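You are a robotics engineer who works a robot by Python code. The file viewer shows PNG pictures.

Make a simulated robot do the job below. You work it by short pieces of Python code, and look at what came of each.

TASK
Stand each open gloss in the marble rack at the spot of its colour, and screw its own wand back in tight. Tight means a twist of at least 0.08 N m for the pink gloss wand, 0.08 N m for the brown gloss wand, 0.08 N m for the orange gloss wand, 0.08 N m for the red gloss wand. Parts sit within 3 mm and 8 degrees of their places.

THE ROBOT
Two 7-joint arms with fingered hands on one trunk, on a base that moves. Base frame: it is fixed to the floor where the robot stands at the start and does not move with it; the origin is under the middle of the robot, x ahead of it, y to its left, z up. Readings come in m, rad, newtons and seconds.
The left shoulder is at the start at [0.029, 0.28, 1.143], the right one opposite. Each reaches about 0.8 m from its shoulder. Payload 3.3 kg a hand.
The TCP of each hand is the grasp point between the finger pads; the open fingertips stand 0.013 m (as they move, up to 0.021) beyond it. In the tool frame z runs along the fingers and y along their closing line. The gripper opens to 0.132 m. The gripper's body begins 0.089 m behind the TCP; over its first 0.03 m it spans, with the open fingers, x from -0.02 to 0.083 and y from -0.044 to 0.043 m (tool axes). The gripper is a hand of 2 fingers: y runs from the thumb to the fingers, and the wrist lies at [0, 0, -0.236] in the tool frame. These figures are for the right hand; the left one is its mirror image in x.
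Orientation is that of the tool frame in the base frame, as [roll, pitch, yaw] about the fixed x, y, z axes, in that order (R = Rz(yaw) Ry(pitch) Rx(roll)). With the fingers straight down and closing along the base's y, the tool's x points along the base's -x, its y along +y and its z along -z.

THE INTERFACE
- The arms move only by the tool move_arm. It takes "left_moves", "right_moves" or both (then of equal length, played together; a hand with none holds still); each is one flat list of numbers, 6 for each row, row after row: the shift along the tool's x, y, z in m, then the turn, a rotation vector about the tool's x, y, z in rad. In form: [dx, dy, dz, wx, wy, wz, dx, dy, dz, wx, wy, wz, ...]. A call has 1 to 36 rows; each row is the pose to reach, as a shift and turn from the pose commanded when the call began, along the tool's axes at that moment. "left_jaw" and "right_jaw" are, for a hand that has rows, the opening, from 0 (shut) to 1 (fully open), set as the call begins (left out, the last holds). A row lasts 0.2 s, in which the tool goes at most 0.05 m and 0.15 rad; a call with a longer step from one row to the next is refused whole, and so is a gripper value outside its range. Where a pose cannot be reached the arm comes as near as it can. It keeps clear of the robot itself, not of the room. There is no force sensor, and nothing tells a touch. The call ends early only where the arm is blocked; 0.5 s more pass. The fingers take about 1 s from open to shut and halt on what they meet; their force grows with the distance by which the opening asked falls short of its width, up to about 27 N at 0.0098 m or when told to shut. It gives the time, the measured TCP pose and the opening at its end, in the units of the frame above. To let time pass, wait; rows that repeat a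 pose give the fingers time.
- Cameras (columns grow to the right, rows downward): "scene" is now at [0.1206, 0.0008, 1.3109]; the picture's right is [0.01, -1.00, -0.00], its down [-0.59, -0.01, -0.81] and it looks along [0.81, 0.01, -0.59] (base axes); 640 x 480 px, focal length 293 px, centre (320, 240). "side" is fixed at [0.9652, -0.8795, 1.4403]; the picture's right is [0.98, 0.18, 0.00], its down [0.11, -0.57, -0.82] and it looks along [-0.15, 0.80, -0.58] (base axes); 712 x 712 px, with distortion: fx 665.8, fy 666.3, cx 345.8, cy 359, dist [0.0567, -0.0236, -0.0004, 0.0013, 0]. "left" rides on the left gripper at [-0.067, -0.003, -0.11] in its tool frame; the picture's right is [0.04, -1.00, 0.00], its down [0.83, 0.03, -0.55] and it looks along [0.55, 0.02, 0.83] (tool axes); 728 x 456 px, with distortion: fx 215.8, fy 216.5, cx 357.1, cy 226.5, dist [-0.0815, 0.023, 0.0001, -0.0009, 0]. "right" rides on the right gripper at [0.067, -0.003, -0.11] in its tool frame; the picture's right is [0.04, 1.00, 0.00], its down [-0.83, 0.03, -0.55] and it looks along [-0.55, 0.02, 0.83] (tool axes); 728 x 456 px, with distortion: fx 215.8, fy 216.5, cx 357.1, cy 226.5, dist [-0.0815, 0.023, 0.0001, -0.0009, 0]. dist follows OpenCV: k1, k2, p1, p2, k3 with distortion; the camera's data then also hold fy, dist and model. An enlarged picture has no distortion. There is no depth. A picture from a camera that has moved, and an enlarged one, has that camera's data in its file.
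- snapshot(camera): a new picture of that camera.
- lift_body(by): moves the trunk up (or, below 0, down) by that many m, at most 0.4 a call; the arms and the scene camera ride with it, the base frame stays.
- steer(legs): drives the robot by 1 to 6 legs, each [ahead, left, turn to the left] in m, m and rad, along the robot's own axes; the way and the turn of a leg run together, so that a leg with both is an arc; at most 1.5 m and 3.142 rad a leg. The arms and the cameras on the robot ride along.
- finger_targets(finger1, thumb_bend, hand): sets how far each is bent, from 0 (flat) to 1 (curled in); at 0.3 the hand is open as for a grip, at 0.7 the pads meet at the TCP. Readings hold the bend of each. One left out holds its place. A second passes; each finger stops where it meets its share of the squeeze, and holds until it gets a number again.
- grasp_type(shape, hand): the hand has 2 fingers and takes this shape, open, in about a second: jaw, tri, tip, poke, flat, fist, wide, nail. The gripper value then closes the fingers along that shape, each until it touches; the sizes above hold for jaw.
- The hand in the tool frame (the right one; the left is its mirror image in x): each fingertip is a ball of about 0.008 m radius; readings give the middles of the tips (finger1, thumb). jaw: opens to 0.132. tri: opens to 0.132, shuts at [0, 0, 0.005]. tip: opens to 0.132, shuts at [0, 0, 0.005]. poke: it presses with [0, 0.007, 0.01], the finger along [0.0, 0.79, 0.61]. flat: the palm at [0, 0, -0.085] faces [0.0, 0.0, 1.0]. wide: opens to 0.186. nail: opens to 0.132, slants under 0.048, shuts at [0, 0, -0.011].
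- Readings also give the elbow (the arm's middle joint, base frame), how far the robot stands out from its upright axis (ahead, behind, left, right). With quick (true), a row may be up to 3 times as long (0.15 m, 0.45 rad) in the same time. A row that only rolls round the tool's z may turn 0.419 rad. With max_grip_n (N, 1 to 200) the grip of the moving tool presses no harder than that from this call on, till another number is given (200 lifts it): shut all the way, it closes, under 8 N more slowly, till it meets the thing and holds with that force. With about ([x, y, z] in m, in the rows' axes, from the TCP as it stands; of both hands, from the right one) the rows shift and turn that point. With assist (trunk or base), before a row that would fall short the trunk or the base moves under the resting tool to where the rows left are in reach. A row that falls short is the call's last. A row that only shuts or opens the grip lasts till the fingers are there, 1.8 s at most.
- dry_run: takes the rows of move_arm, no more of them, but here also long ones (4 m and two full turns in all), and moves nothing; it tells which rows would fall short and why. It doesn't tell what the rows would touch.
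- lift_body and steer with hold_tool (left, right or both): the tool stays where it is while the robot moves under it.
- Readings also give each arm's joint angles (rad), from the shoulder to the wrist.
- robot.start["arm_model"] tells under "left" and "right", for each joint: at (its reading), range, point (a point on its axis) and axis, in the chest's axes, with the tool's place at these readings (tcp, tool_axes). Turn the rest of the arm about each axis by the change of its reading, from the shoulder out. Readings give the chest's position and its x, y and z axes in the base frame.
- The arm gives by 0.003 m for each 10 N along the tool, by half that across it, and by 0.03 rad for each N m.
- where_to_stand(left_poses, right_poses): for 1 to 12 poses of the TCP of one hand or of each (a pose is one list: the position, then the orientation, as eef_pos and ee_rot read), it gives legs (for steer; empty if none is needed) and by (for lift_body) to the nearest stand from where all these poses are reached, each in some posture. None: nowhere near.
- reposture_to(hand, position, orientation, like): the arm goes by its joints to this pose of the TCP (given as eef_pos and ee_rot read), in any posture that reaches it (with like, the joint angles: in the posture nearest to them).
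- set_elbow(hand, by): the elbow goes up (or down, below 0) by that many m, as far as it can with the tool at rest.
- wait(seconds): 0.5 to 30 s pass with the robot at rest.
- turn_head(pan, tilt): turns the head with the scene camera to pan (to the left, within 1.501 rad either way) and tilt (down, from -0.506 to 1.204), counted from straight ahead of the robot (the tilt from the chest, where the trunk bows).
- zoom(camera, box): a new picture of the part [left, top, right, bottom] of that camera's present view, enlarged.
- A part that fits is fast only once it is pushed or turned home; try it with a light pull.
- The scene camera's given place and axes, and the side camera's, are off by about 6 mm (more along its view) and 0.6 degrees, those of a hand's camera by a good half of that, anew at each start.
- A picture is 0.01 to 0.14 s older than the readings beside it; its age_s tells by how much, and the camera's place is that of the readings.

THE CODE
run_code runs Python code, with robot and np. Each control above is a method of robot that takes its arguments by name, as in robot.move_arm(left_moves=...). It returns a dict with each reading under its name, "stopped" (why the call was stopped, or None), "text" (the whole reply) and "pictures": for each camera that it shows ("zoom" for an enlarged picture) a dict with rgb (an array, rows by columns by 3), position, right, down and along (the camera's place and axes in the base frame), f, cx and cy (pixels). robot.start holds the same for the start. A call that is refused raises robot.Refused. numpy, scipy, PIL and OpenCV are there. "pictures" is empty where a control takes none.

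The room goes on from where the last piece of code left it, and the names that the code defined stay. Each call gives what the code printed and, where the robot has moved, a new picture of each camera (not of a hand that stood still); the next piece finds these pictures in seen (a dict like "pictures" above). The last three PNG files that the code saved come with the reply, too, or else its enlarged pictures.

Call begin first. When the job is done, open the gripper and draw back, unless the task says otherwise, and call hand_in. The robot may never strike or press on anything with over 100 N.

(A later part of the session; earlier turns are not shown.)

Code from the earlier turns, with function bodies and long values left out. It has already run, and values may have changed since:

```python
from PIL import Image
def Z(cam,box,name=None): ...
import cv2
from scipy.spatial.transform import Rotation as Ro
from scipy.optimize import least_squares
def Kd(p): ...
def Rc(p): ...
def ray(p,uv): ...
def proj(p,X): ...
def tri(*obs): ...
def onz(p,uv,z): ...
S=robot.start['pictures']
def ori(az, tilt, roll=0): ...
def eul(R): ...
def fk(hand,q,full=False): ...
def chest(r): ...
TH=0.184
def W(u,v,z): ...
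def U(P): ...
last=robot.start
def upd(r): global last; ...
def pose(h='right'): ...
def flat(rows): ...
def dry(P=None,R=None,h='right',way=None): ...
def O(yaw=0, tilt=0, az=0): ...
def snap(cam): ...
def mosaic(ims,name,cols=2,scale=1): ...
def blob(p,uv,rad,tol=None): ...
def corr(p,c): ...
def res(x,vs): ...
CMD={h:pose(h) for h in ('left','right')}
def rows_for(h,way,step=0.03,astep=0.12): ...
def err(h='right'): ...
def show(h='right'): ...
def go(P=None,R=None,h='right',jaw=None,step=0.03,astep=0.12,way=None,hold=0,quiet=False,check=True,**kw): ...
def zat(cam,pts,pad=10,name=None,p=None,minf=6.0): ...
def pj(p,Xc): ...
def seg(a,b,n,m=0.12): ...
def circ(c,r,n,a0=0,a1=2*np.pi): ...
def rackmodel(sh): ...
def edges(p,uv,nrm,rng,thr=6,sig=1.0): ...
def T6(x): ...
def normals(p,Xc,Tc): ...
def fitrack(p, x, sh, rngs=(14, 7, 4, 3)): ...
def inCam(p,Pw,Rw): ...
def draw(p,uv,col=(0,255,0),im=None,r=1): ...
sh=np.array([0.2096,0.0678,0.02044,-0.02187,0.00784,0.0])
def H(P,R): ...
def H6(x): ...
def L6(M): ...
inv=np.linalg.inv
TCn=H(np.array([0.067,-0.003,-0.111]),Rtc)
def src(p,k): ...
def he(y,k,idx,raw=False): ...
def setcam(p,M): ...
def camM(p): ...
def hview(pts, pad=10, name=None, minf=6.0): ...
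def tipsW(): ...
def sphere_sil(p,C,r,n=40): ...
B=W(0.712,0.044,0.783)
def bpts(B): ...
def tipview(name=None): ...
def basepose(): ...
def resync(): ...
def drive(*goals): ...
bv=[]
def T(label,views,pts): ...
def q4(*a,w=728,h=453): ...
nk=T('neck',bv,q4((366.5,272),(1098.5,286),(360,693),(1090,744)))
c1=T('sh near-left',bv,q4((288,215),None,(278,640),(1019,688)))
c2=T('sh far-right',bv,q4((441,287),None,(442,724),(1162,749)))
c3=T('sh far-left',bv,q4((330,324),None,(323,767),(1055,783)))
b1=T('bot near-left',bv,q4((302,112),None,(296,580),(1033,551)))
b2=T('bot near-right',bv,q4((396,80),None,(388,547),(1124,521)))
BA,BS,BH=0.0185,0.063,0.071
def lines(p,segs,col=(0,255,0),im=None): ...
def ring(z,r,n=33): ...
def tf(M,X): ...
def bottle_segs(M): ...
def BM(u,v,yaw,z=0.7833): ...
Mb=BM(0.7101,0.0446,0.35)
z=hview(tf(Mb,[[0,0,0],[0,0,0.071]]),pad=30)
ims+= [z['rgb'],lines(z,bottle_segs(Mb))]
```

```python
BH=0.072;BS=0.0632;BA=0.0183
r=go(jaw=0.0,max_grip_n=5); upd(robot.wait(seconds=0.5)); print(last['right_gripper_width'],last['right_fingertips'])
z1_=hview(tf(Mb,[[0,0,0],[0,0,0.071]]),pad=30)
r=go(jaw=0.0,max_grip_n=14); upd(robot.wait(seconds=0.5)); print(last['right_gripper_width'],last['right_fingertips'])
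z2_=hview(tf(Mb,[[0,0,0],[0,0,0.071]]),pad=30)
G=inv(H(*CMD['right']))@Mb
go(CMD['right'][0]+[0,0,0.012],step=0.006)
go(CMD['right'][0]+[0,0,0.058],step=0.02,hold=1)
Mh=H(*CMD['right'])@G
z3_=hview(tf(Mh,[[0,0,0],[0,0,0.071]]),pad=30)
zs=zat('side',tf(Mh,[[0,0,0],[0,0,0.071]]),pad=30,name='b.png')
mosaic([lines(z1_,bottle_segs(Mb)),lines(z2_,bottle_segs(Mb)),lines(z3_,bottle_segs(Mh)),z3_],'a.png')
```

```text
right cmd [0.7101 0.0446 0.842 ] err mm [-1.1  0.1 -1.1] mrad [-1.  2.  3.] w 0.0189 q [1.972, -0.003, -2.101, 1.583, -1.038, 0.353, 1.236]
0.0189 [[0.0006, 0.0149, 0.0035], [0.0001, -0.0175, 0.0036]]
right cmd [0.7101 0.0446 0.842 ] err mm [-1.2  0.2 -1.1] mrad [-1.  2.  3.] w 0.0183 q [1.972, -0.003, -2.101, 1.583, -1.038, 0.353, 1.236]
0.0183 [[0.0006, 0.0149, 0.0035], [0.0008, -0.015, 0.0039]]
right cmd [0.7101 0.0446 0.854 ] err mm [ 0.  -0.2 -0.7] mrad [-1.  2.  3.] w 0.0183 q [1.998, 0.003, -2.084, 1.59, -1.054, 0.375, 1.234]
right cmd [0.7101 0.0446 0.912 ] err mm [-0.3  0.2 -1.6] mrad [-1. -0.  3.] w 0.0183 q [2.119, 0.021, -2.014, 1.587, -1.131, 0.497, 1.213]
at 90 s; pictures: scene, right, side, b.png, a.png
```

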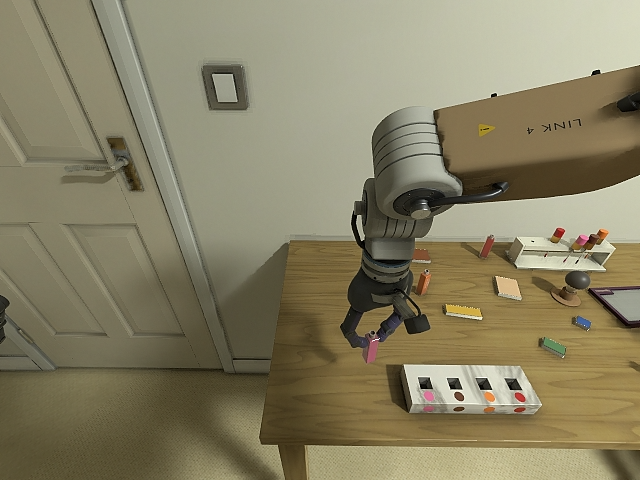

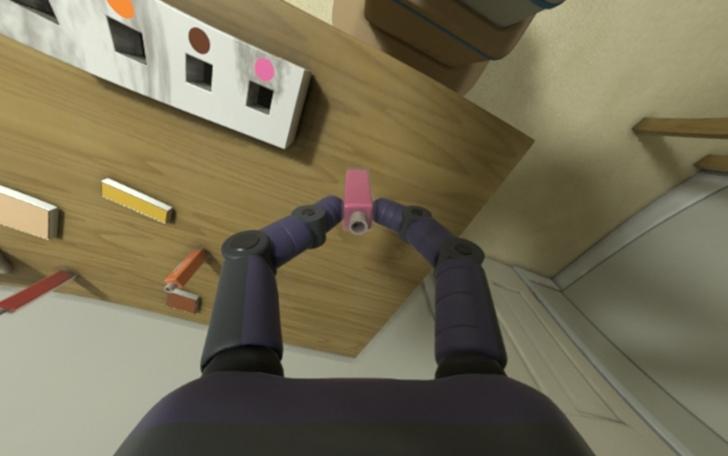

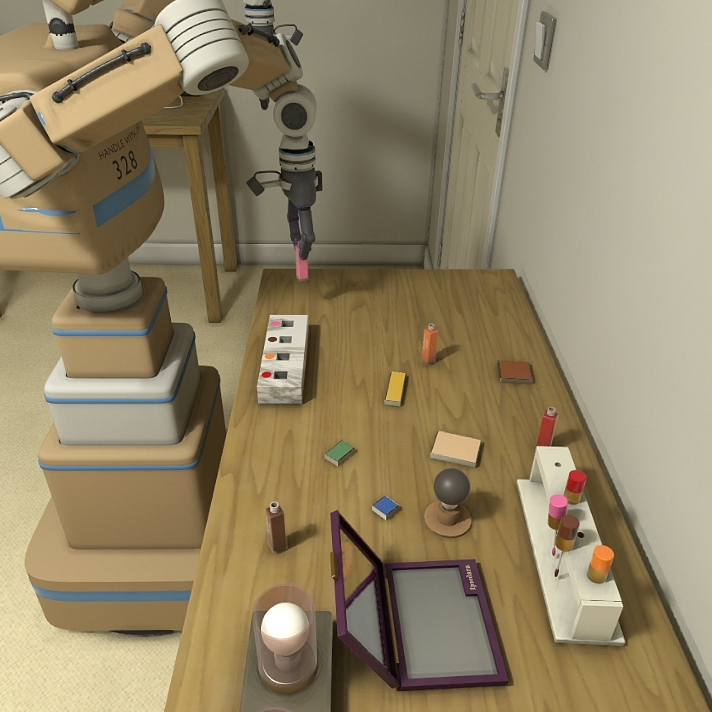

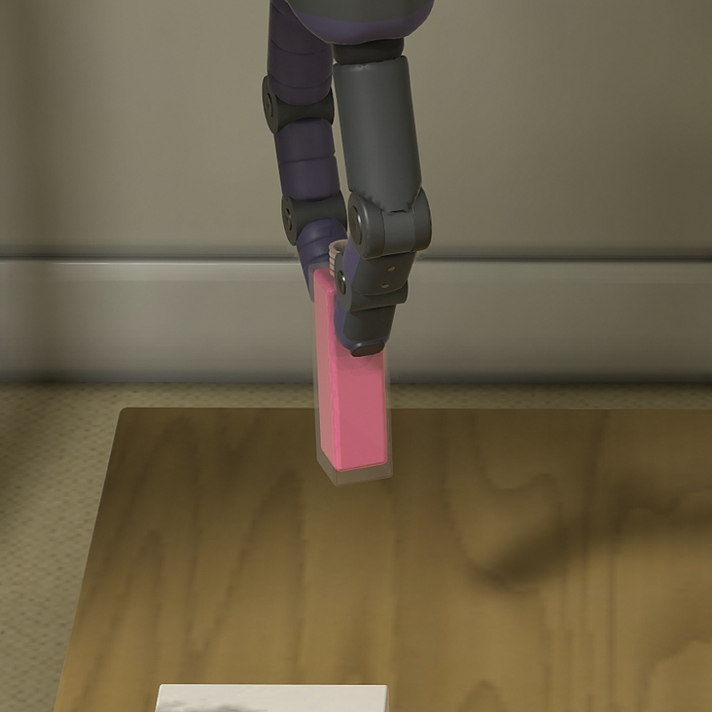

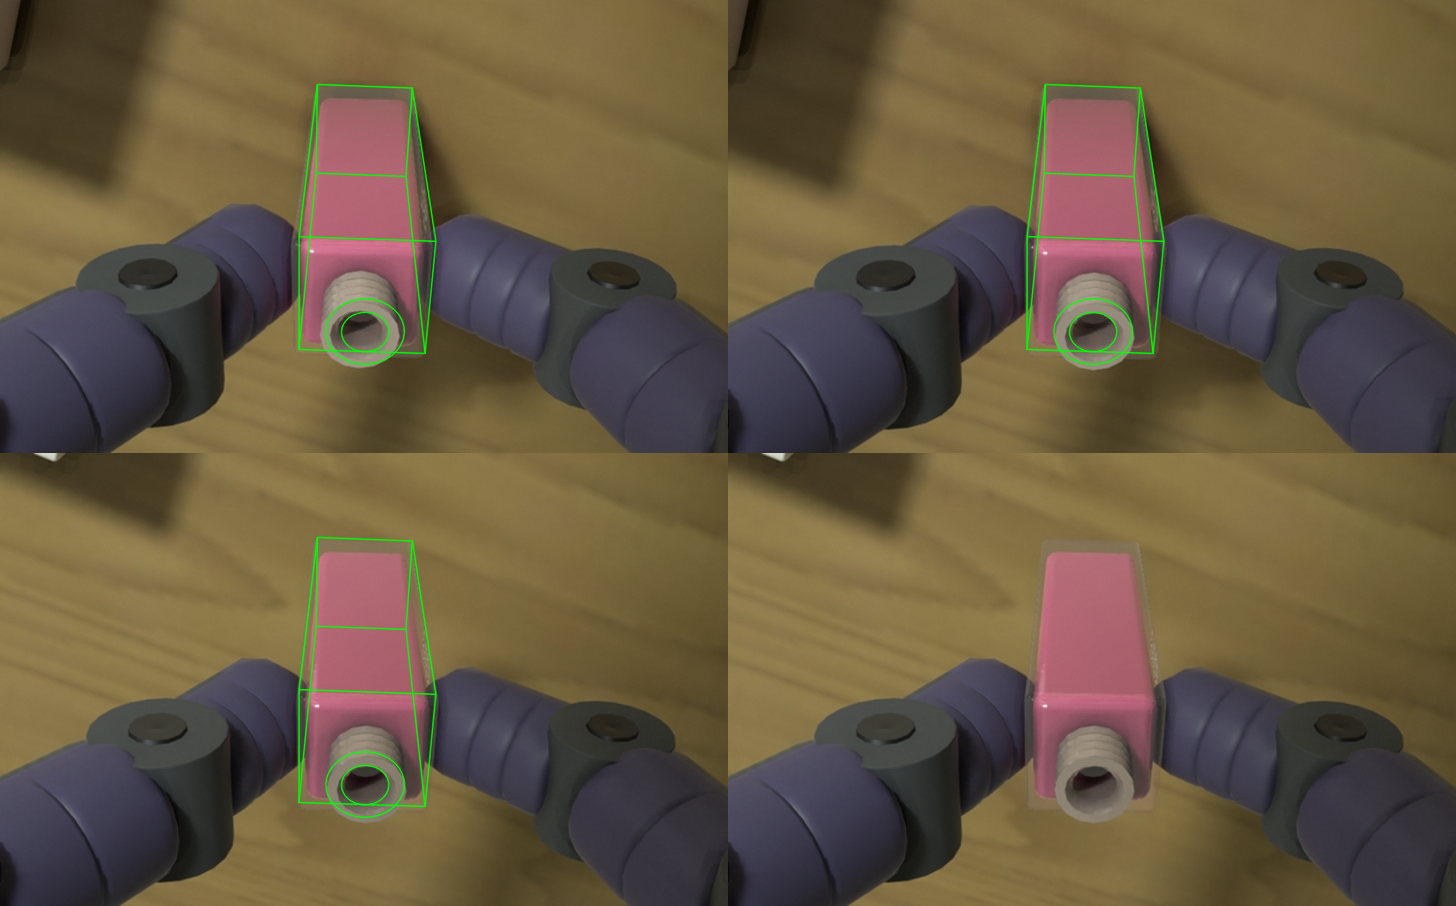

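```python
WR=H(W(0.688,-0.1282,0.8172),Ro.from_euler('z',TH-0.0047).as_matrix())
PV={'pink':0.075,'brown':0.025,'orange':-0.025,'red':-0.075}
def rack_segs(M):
    L,Wd,s_,du,dr,pu=sh; o=[np.array([(-Wd/2,-L/2,0),(Wd/2,-L/2,0),(Wd/2,L/2,0),(-Wd/2,L/2,0),(-Wd/2,-L/2,0)])]
    for v in PV.values(): o+=[np.array([(-s_/2,v-s_/2,0),(s_/2,v-s_/2,0),(s_/2,v+s_/2,0),(-s_/2,v+s_/2,0),(-s_/2,v-s_/2,0)]),ring(0,dr)+[du,v,0]]
    return [tf(M,x) for x in o]
def rackfit3(p,M0,rngs=(12,7,4,3)):
    # level rack: x,y,z,yaw in the frame of p's pose
    X,Tt=rackmodel(sh); Ci=inv(camM(p)); y=np.zeros(4)
    def Mof(y): return M0@H(y[:3],Ro.from_euler('z',y[3]).as_matrix())
    for rng in rngs:
        A=Ci@Mof(y); uv,n=normals(p,tf(A,X),Tt@A[:3,:3].T); e,ok=edges(p,uv,n,rng,12)
        s=least_squares(lambda y:((pj(p,tf(Ci@Mof(y),X))-e)*n).sum(1)[ok],y,loss='cauchy',f_scale=max(0.4,rng/8),x_scale=[1e-3]*3+[1e-2]); y=s.x
    print('rack fit',(y*1000).round(2),'res',np.median(np.abs(s.fun)).round(2),ok.sum())
    return Mof(y)
def rackc(M): return tf(M,[(a,b,0) for a in(-.034,.034) for b in(-.105,.105)])
def calcam(p,M,rngs=(40,25,14,8,4,3),sp=0.006,sr=0.01):
    X,Tt=rackmodel(sh); C0=camM(p); y=np.zeros(6)
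    for rng in rngs:
        A=inv(C0@H6(y))@M; uv,n=normals(p,tf(A,X),Tt@A[:3,:3].T); e,ok=edges(p,uv,n,rng,12)
        s=least_squares(lambda y:np.r_[((pj(p,tf(inv(C0@H6(y))@M,X))-e)*n).sum(1)[ok],y[:3]/sp*0.5,y[3:]/sr*0.5],y,loss='cauchy',f_scale=max(0.5,rng/6),x_scale=1e-3); y=s.x
    print('cam fit',(y*1000).round(1),'res',np.median(np.abs(s.fun)).round(2),ok.sum()); return H6(y)
def put(G,Mobj): M=Mobj@inv(G); return M[:3,3],M[:3,:3]
def pocket(c,dz,M=None): return (WR if M is None else M)@H([0,PV[c],dz],np.eye(3))
go(*put(G,pocket('pink',0.035)),hold=1)
go(*put(G,pocket('pink',0.012)),step=0.012,hold=2)
zr=hview(rackc(WR)); WRc=rackfit3(zr,WR)
Mh=H(*CMD['right'])@G
zh=hview(tf(Mh,[[0,0,-0.02],[0,0,0.071]]),pad=20)
zs0=zat('side',rackc(WR),pad=12); DS=calcam(zs0,WRc)
zc0=zat('scene',rackc(WR),pad=12); DC=calcam(zc0,WRc)
def sview(pts,pad=10,minf=6.0):
    z=zat('side',pts,pad,p=setcam(S['side'],camM(S['side'])@DS),minf=minf); return setcam(z,camM(z)@DS)
def cview(pts,pad=10,minf=6.0):
    p=snap('scene'); z=zat('scene',pts,pad,p=setcam(p,camM(p)@DC),minf=minf); return setcam(z,camM(z)@DC)
zs=sview(tf(Mh,[[0,0,0],[0,0,0.071]])); zc=cview(tf(Mh,[[0,0,0],[0,0,0.071]]))
sg=bottle_segs(Mh)+rack_segs(WRc)
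mosaic([lines(z,sg) for z in (zr,zh)],'a.png'); mosaic([lines(z,sg) for z in (zs,zc)],'b.png')
```

```text
right cmd [ 0.6884 -0.0532  0.9109] err mm [-0.1  0.7 -1.6] mrad [-3.  4.  3.] w 0.0183 q [2.131, 0.361, -2.009, 1.909, -1.183, 0.377, 1.52]
right cmd [ 0.6884 -0.0532  0.8879] err mm [-0.7  0.9 -0.7] mrad [-3.  4.  5.] w 0.0183 q [2.075, 0.356, -2.025, 1.913, -1.162, 0.316, 1.524]
rack fit [ 0.88 -0.05 -0.56 -3.96] res 0.2 173
cam fit [-19.7  -3.3  -2.5  -0.2  20.8 -18.9] res 0.31 180
cam fit [ 1.3  4.5 -5.   2.   9.3  4.4] res 0.25 167
at 93 s; pictures: scene, right, side, a.png, b.png
```

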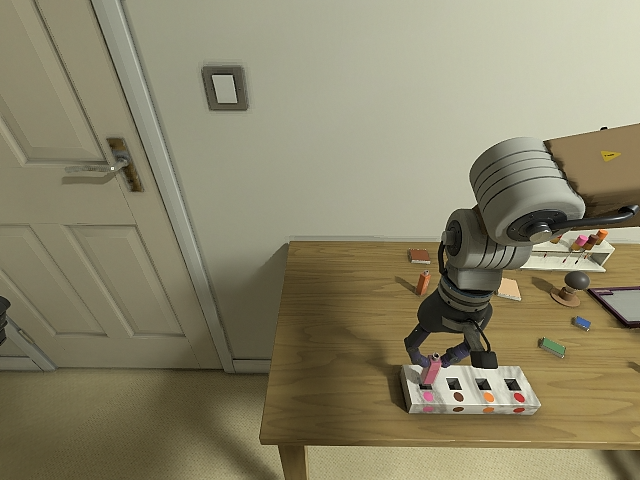

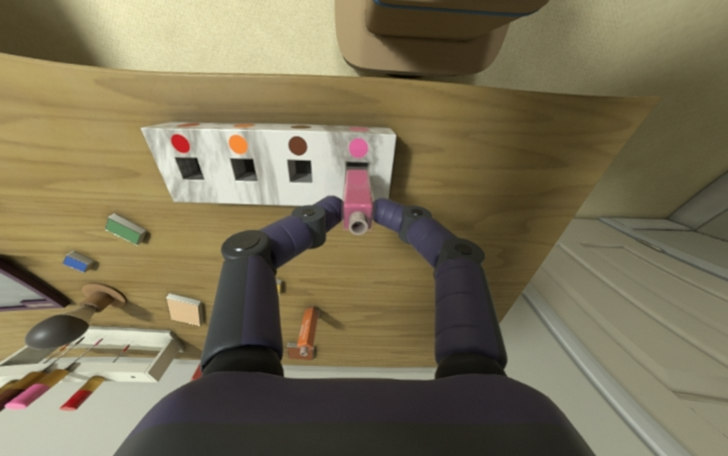

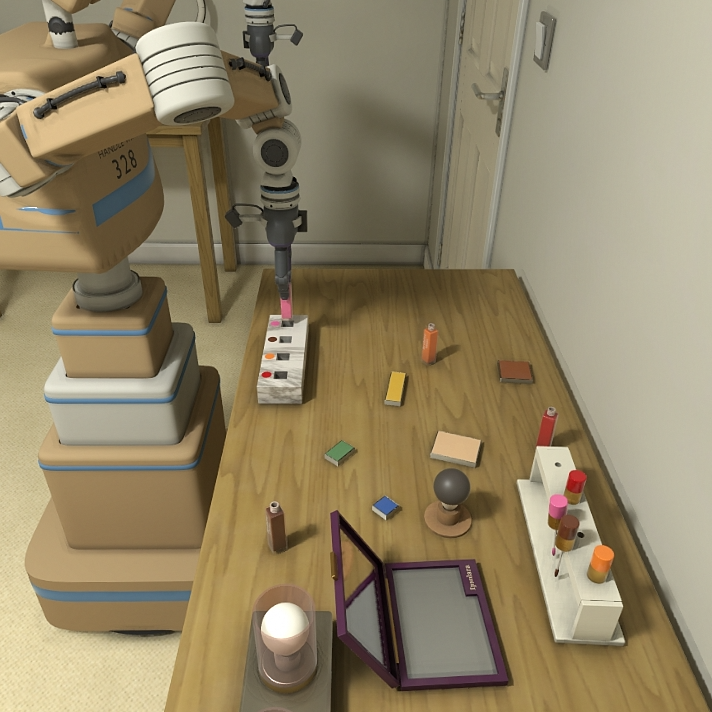

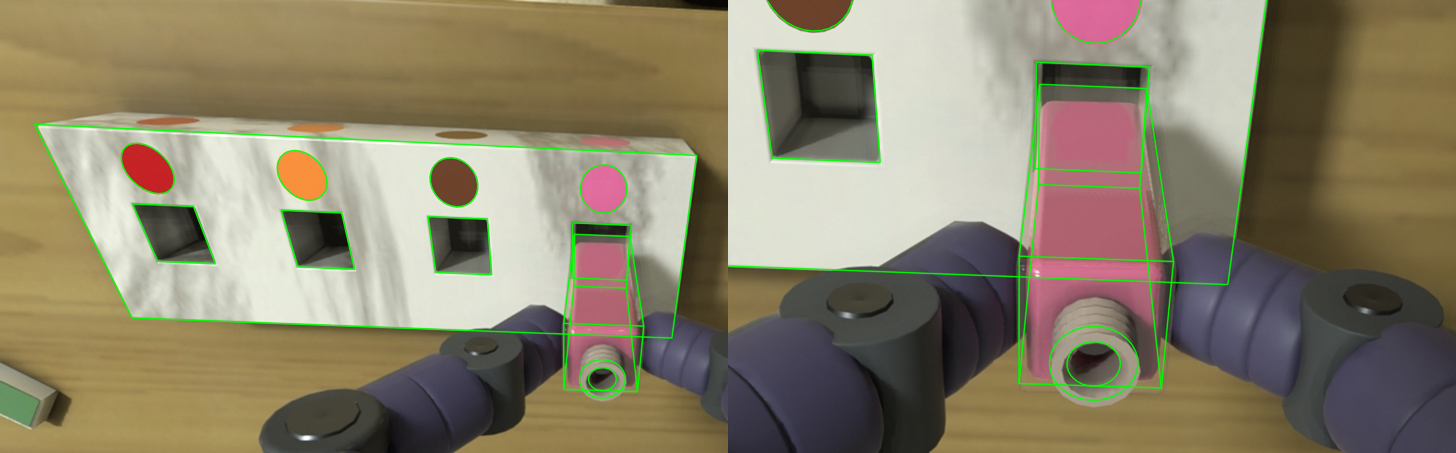

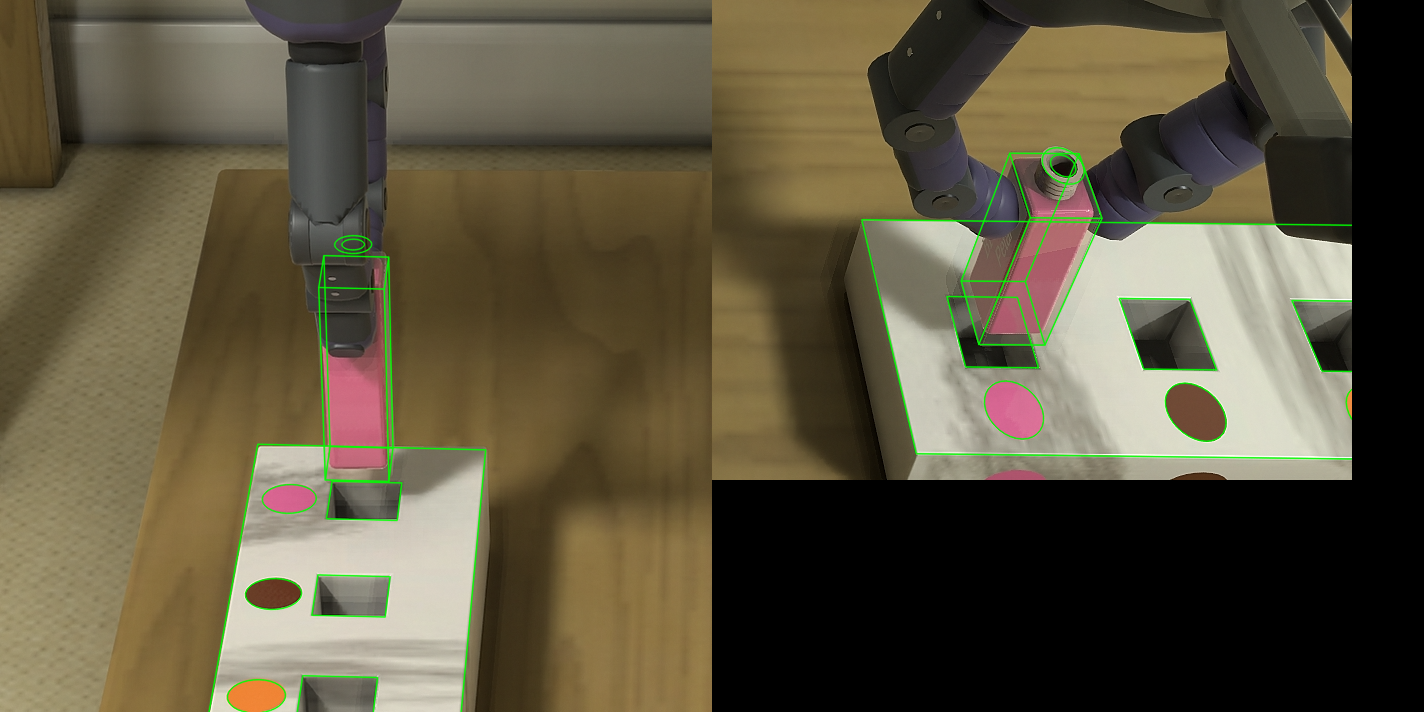

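```python
for d in (0.02,0.024,0.028,0.03,0.032):
    print(d,proj(zh,tf(WRc,[0.01,0.025-0.01,-d])),proj(zh,tf(WRc,[0.01,0.025+0.01,-d])))
Image.fromarray(cv2.resize(np.clip(zh['rgb'][30:180,10:180].astype(float)*2,0,255).astype(np.uint8),None,fx=4,fy=4,interpolation=cv2.INTER_CUBIC)).save('c.png')
G=H([-0.0003,-0.0001,0],np.eye(3))@G
go(*put(G,pocket('pink',0.003,WRc)),step=0.005,hold=1)
def look3(Mh,segs,pts,name='a.png',pad=12):
    zs_=[hview(pts,pad=pad),sview(pts,pad=pad),cview(pts,pad=pad)]
    mosaic([lines(z,segs) for z in zs_]+[z['rgb'] for z in zs_],name,3,0.8); return zs_
go(*put(G,pocket('pink',-0.005,WRc)),step=0.002,hold=1)
Mh=H(*CMD['right'])@G
zz=look3(Mh,bottle_segs(Mh)+rack_segs(WRc),tf(Mh,[[0,0,0],[0,0,0.071]]))
```

```text
0.02 [ 69.7245 119.6289] [166.8318 123.6399]
0.024 [ 74.2427 112.9513] [169.8201 116.9168]
0.028 [ 78.6214 106.4799] [172.7163 110.4007]
0.03 [ 80.7604 103.3185] [174.1312 107.2173]
0.032 [ 82.867  100.2051] [175.5246 104.0821]
right cmd [ 0.6892 -0.0532  0.8783] err mm [-0.1 -2.1 -0.5] mrad [-5. -3. -3.] w 0.0183 q [2.065, 0.351, -2.054, 1.916, -1.133, 0.286, 1.541]
right cmd [ 0.6892 -0.0532  0.8703] err mm [-0.3 -0.4 -0.5] mrad [-3. -3. -3.] w 0.0183 q [2.046, 0.347, -2.061, 1.911, -1.126, 0.269, 1.538]
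at 95 s; pictures: scene, right, side, c.png, a.png
```

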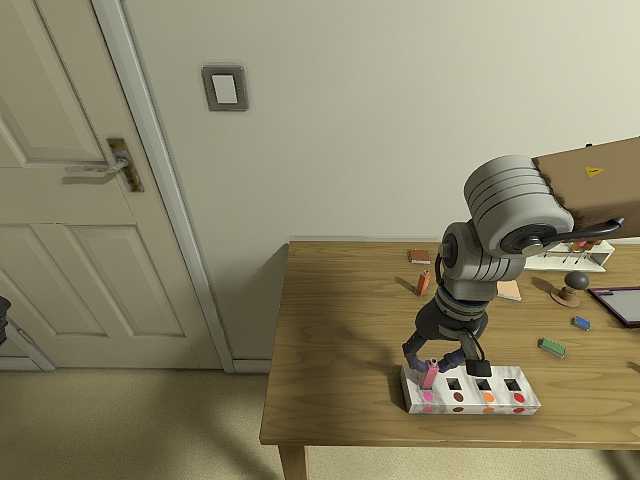

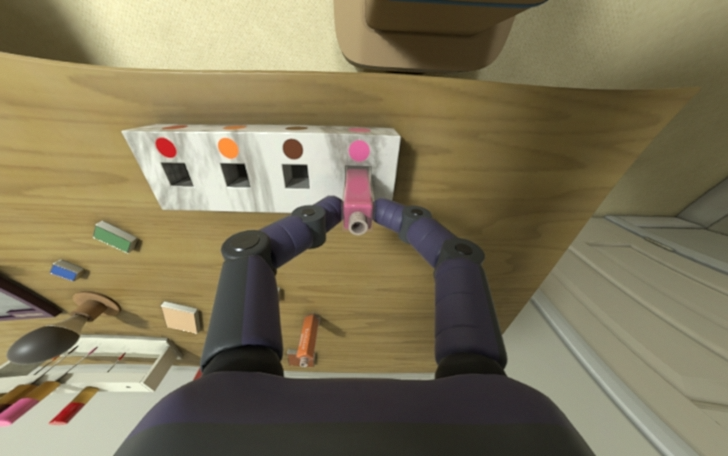

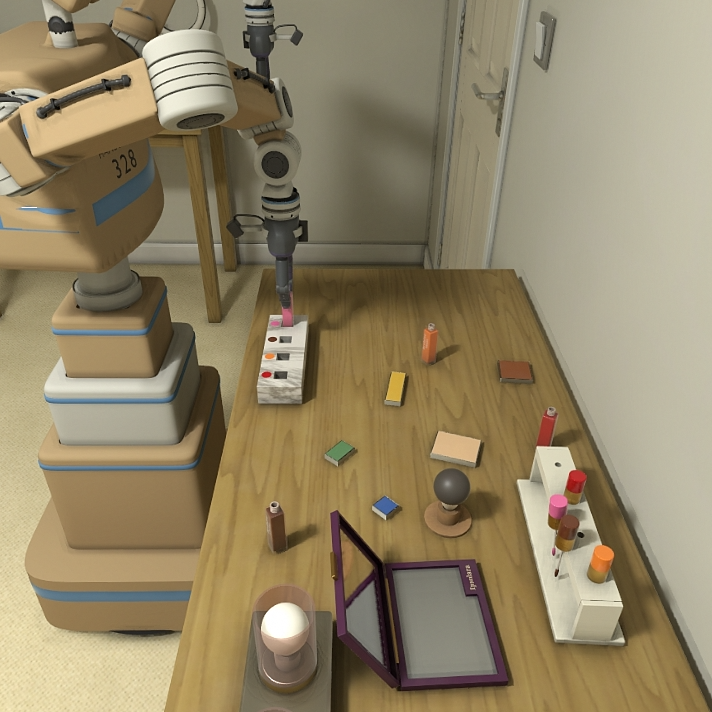

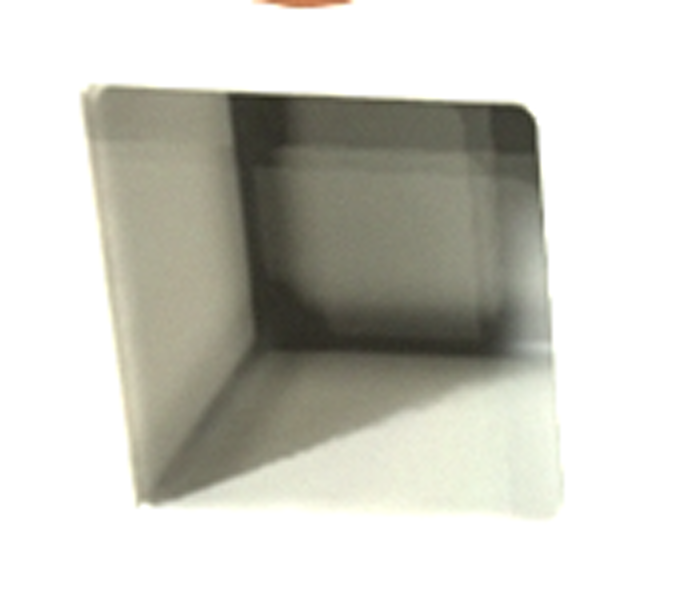

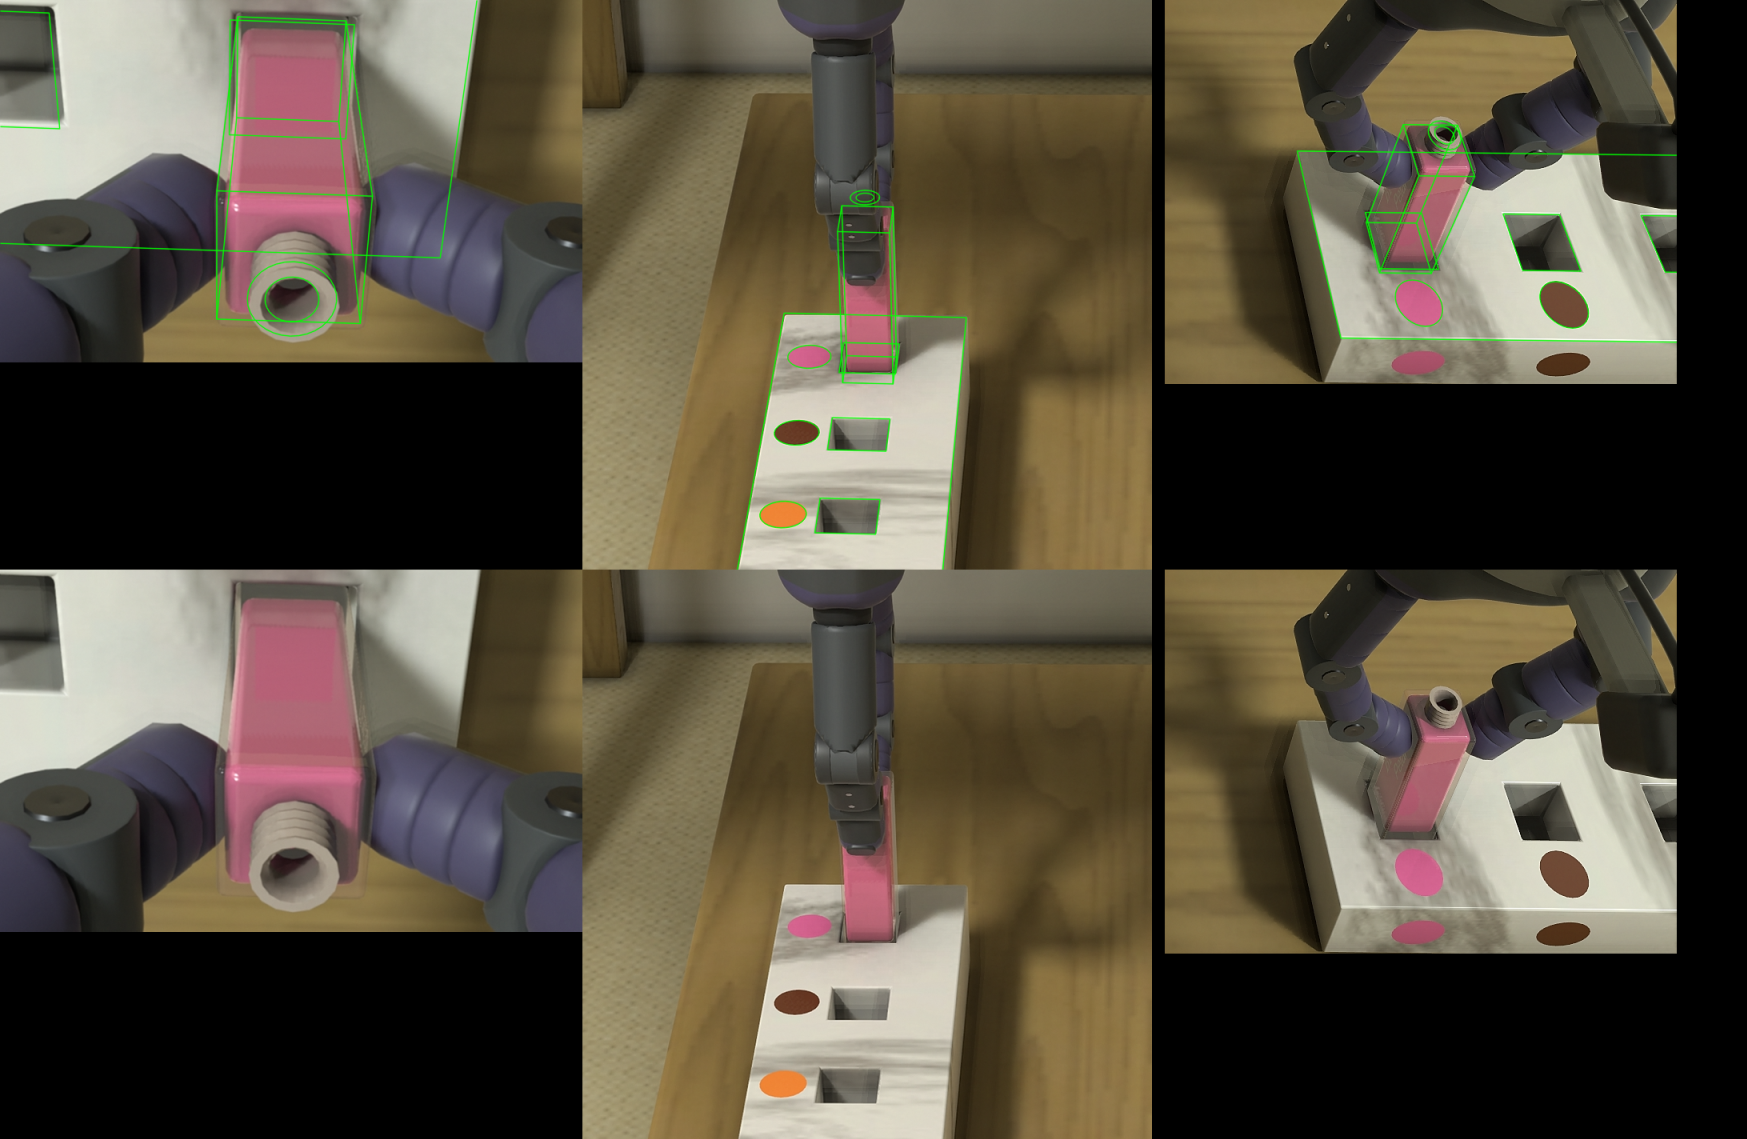

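```python
go(*put(G,pocket('pink',-0.018,WRc)),step=0.003)
go(*put(G,pocket('pink',-0.022,WRc)),step=0.0015,hold=1)
Mh=H(*CMD['right'])@G
pts=tf(Mh,[[0,0,0.02],[0,0,0.071]])
za_=[hview(pts,pad=12),sview(pts,pad=12)]
go(jaw=0.27,hold=3)
zb_=[hview(pts,pad=12),sview(pts,pad=12)]
go(CMD['right'][0]+[0,0,0.06],step=0.015,hold=1)
zc_=[hview(pts,pad=12),sview(pts,pad=12)]
sg=bottle_segs(Mh)
mosaic([lines(z[0],sg) for z in (za_,zb_,zc_)]+[lines(z[1],sg) for z in (za_,zb_,zc_)],'a.png',3,0.8)
```

```text
right cmd [ 0.6892 -0.0532  0.8573] err mm [-1.  -1.2 -1.8] mrad [-3. -3. -3.] w 0.0183 q [2.011, 0.342, -2.072, 1.906, -1.112, 0.232, 1.536]
right cmd [ 0.6892 -0.0532  0.8533] err mm [-0.5 -0.3 -1. ] mrad [-5. -3. -3.] w 0.0183 q [2.002, 0.34, -2.075, 1.904, -1.11, 0.223, 1.536]
right cmd [ 0.6892 -0.0532  0.8533] err mm [-0.5 -0.4 -0.9] mrad [-5. -3. -3.] w 0.0343 q [2.002, 0.34, -2.075, 1.904, -1.11, 0.223, 1.536]
right cmd [ 0.6892 -0.0532  0.9133] err mm [-0.1  0.6 -0.7] mrad [-3. -4. -3.] w 0.0349 q [2.133, 0.365, -1.997, 1.916, -1.194, 0.37, 1.531]
at 100 s; pictures: scene, right, side, a.png
```

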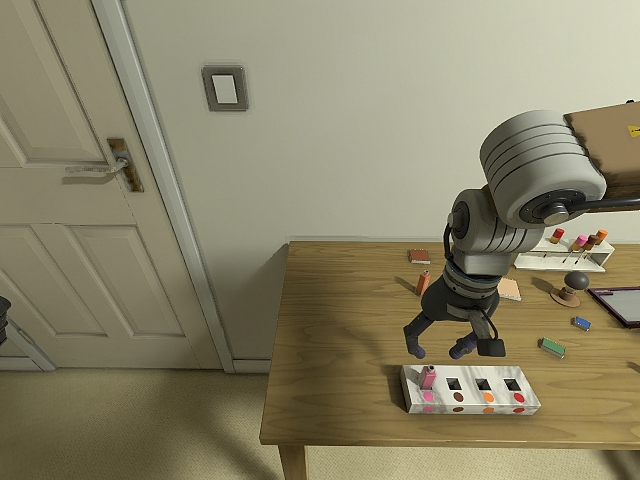

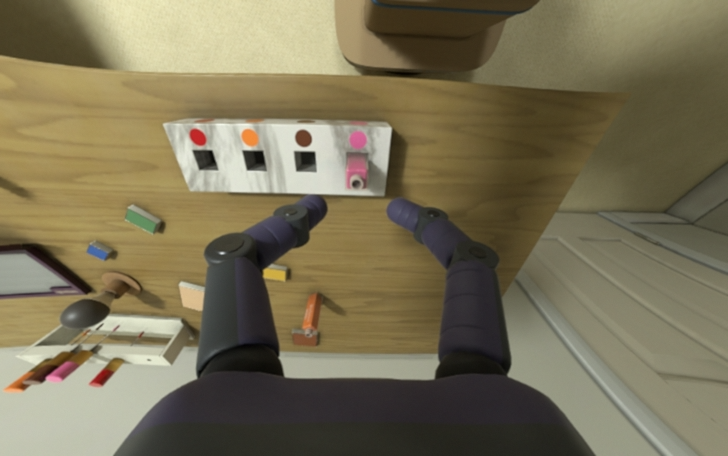

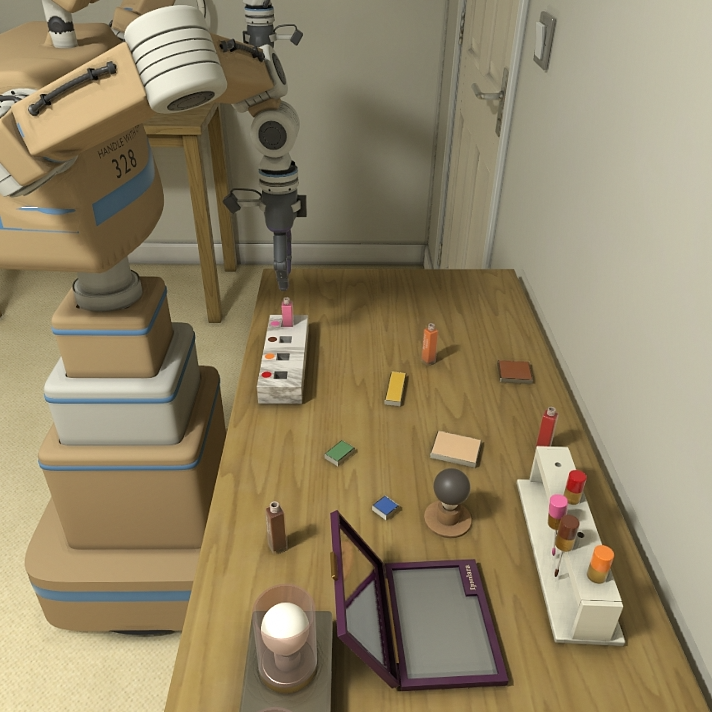

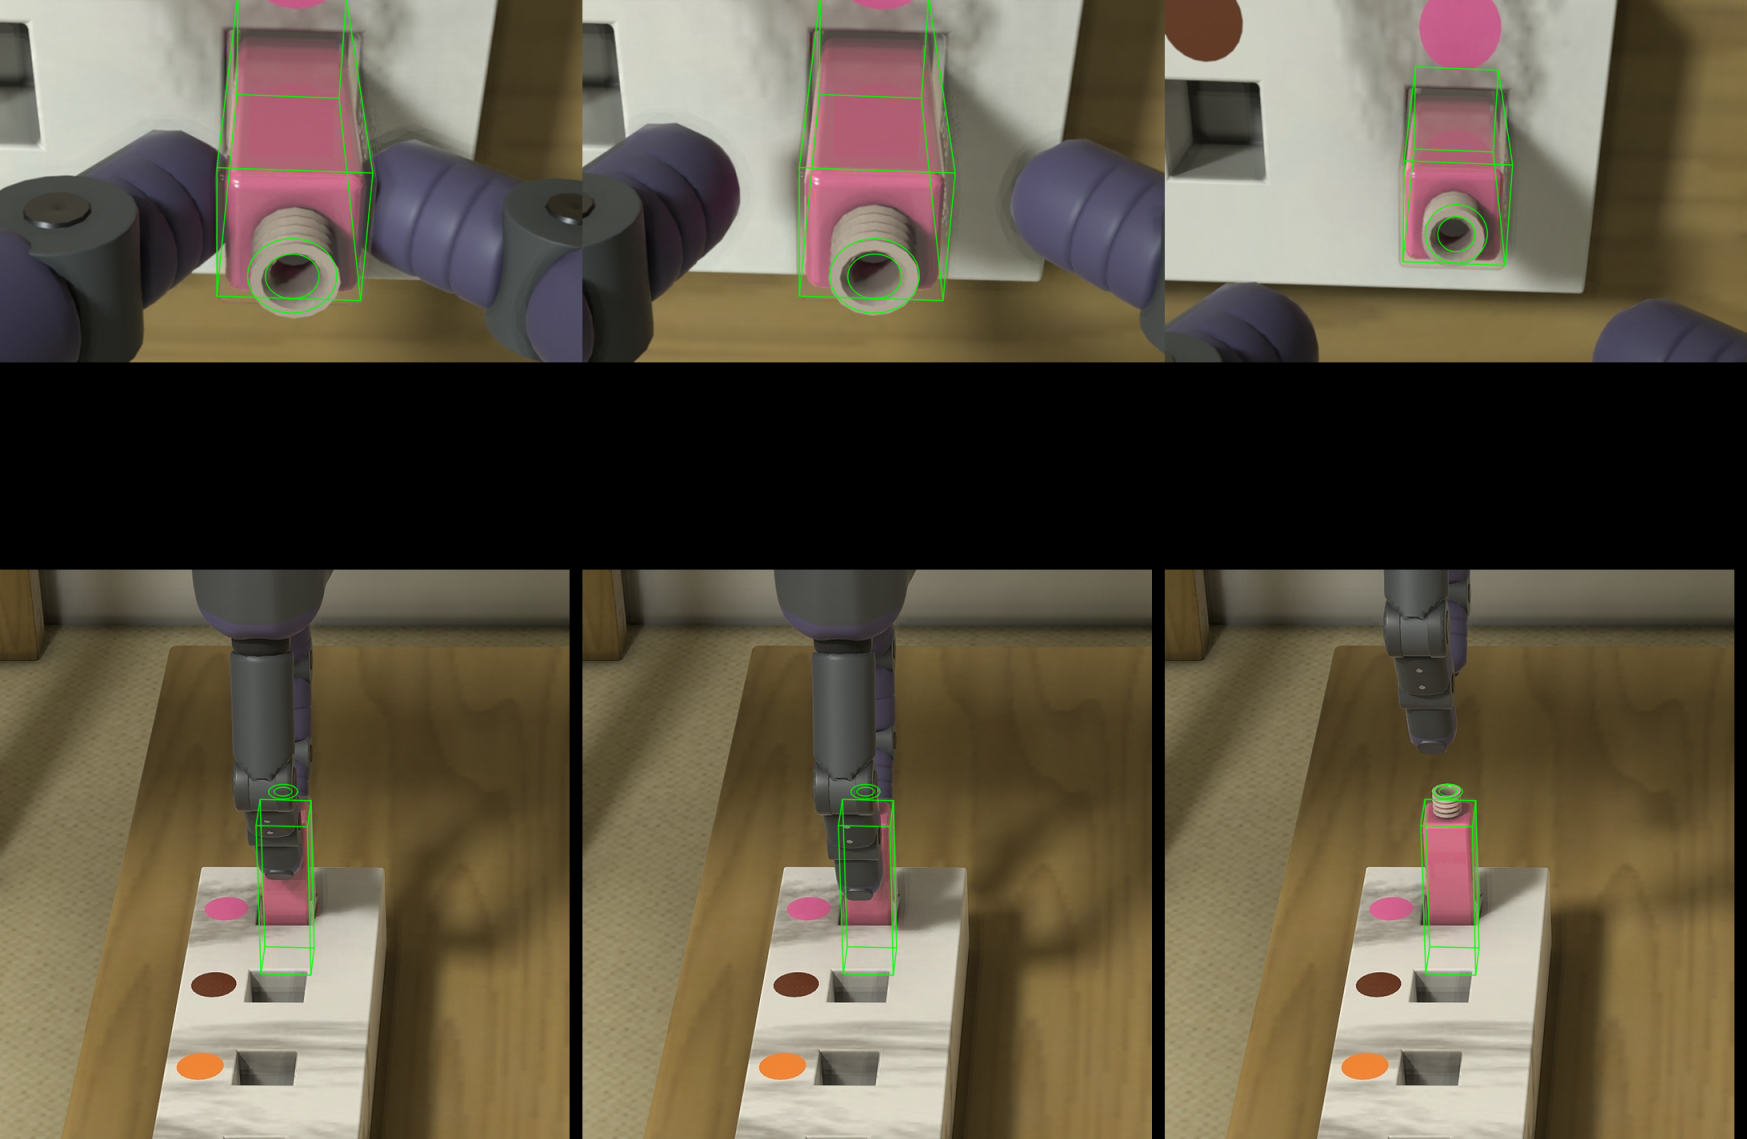

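```python
go(W(0.69,-0.17,0.99),O(0),jaw=0.35)
drive((0.315,-0.01,0))
robot.turn_head(pan=-0.5,tilt=0.7)
B=W(0.706,-0.512,0.783)
pts=[W(0.68,-0.45,0.78),W(0.68,-0.75,0.78),W(0.85,-0.45,0.92),W(0.85,-0.75,0.92)]
za_=sview(pts); zb_=cview(pts)
mosaic([za_,zb_],'a.png')
```

```text
right cmd [ 0.69 -0.17  0.99] err mm [-0.1 -1.5  0.9] mrad [ 3.  3. -3.] w 0.0444 q [2.449, 0.635, -2.187, 1.913, -1.292, 0.586, 1.157]
base [ 0.3165 -0.0107] 0.0018639458219328608
right cmd [ 0.6885 -0.3081  0.99  ] err mm [-0.4  0.5 -0.3] mrad [ 2.  3. -1.] w 0.0444 q [2.447, 0.634, -2.187, 1.913, -1.293, 0.586, 1.159]
at 105 s; pictures: scene, right, left, side, a.png
```

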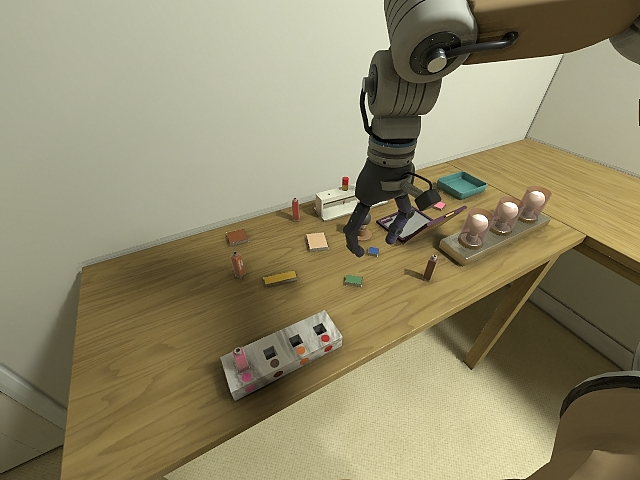

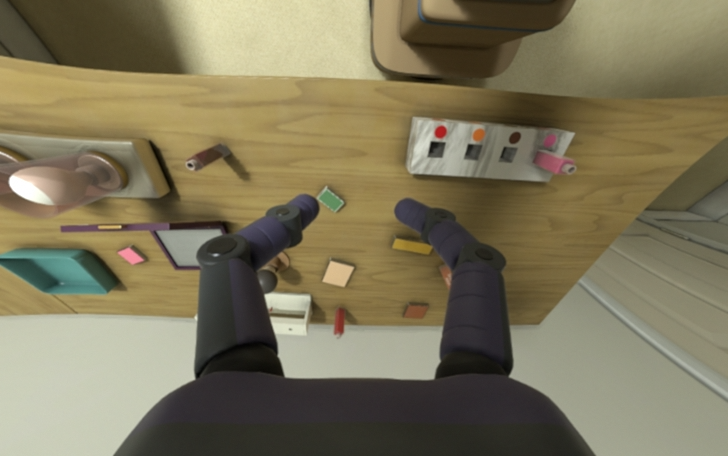

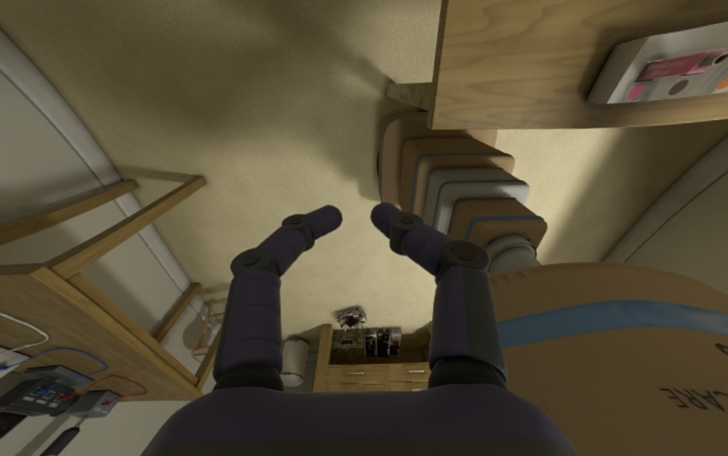

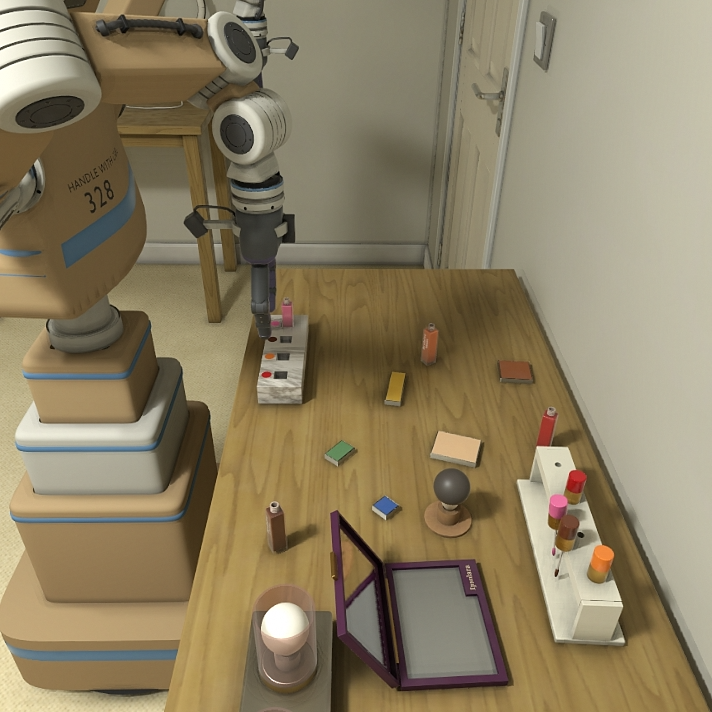

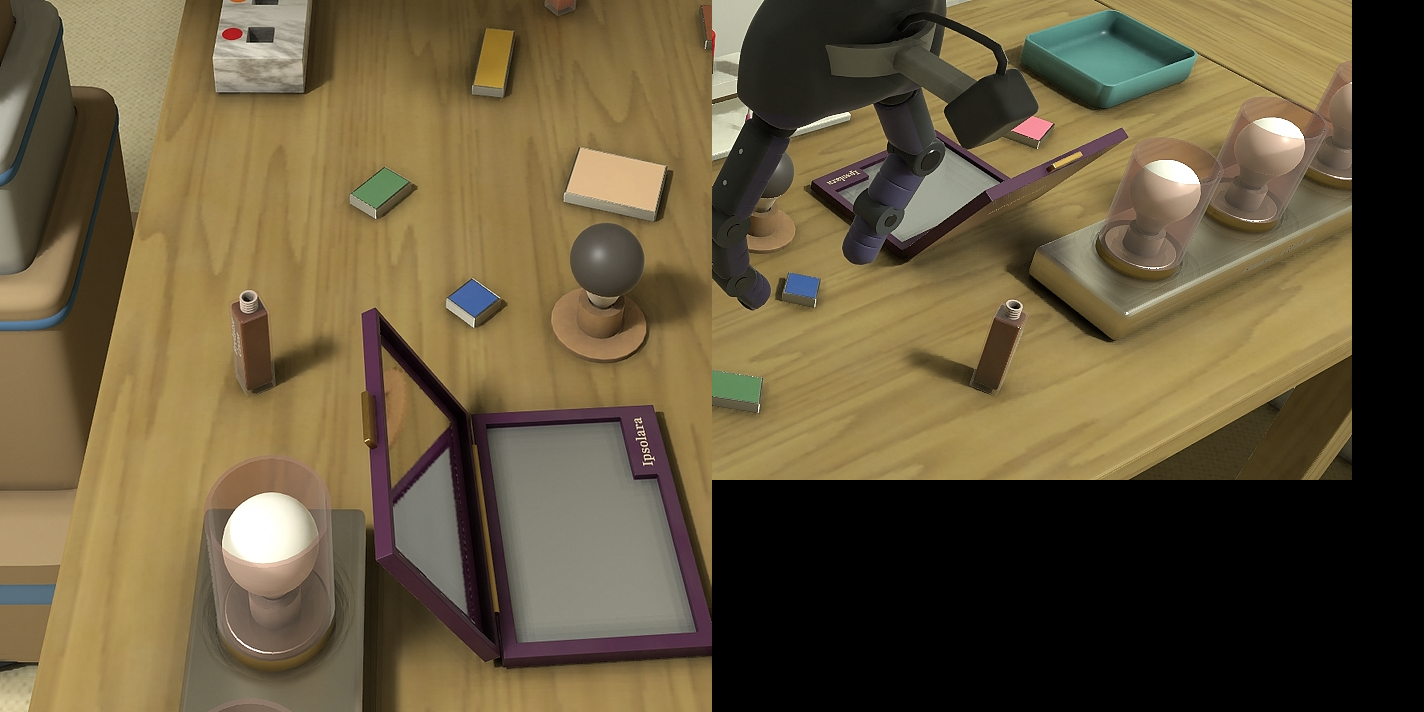

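```python
nk=T('brown neck',[za_,zb_],[(248,296),(1014-712,305)])
T('lid L',[za_,zb_],[(370,311),(990-712,195)]);T('lid R',[za_,zb_],[(384,558),(1125-712,133)])
T('lamp top',[za_,zb_],[(267,512),(1178-712,165)]); T('bulb',[za_,zb_],[(607,260),(768-712,175)])
B=np.r_[nk[:2],0.783]
bv=[]
go(B+[0,0,0.2],O(0))
for du,dv,z_,yaw in [(0,0,0.95,0),(0.0,0.0,0.92,0.6),(-0.03,0,0.92,0),(0,0,0.92,-0.6)]:
    go(B+W(du,dv,z_-0.783),O(yaw),hold=2); bv.append(hview(bpts(B),pad=4))
mosaic(bv,'b.png')
```

```text
brown neck [ 0.7056 -0.5072  0.8575] [0.93 0.93]
lid L [ 0.7746 -0.544   0.8871] [0.18 0.18]
lid R [ 0.7827 -0.6886  0.8862] [0.96 0.96]
lamp top [ 0.7289 -0.6728  0.8964] [0.76 0.76]
bulb [ 0.9168 -0.4641  0.8436] [2.52 2.52]
right cmd [ 0.7056 -0.5072  0.983 ] err mm [-1.3 -1.3 -2.5] mrad [ 4.  3. -1.] w 0.0444 q [2.512, 0.845, -2.562, 1.417, -1.429, 0.579, 0.33]
right cmd [ 0.7056 -0.5072  0.95  ] err mm [-1.3  0.5 -1.2] mrad [ 2.  3. -3.] w 0.0444 q [2.447, 0.894, -2.536, 1.473, -1.367, 0.506, 0.391]
right cmd [ 0.7056 -0.5072  0.92  ] err mm [-0.6  1.7 -0.6] mrad [3. 4. 4.] w 0.0444 q [2.407, 0.911, -2.578, 1.52, -1.264, 0.471, -0.155]
right cmd [ 0.6756 -0.5072  0.92  ] err mm [-1.9  1.3  0.4] mrad [ 3. -1. -4.] w 0.0444 q [2.431, 1.066, -2.44, 1.651, -1.417, 0.351, 0.454]
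right cmd [ 0.7056 -0.5072  0.92  ] err mm [-1.   1.3  0.1] mrad [ 1.  4. -1.] w 0.0444 q [2.314, 0.967, -2.386, 1.482, -1.4, 0.393, 0.993]
at 113 s; pictures: scene, right, side, b.png
```

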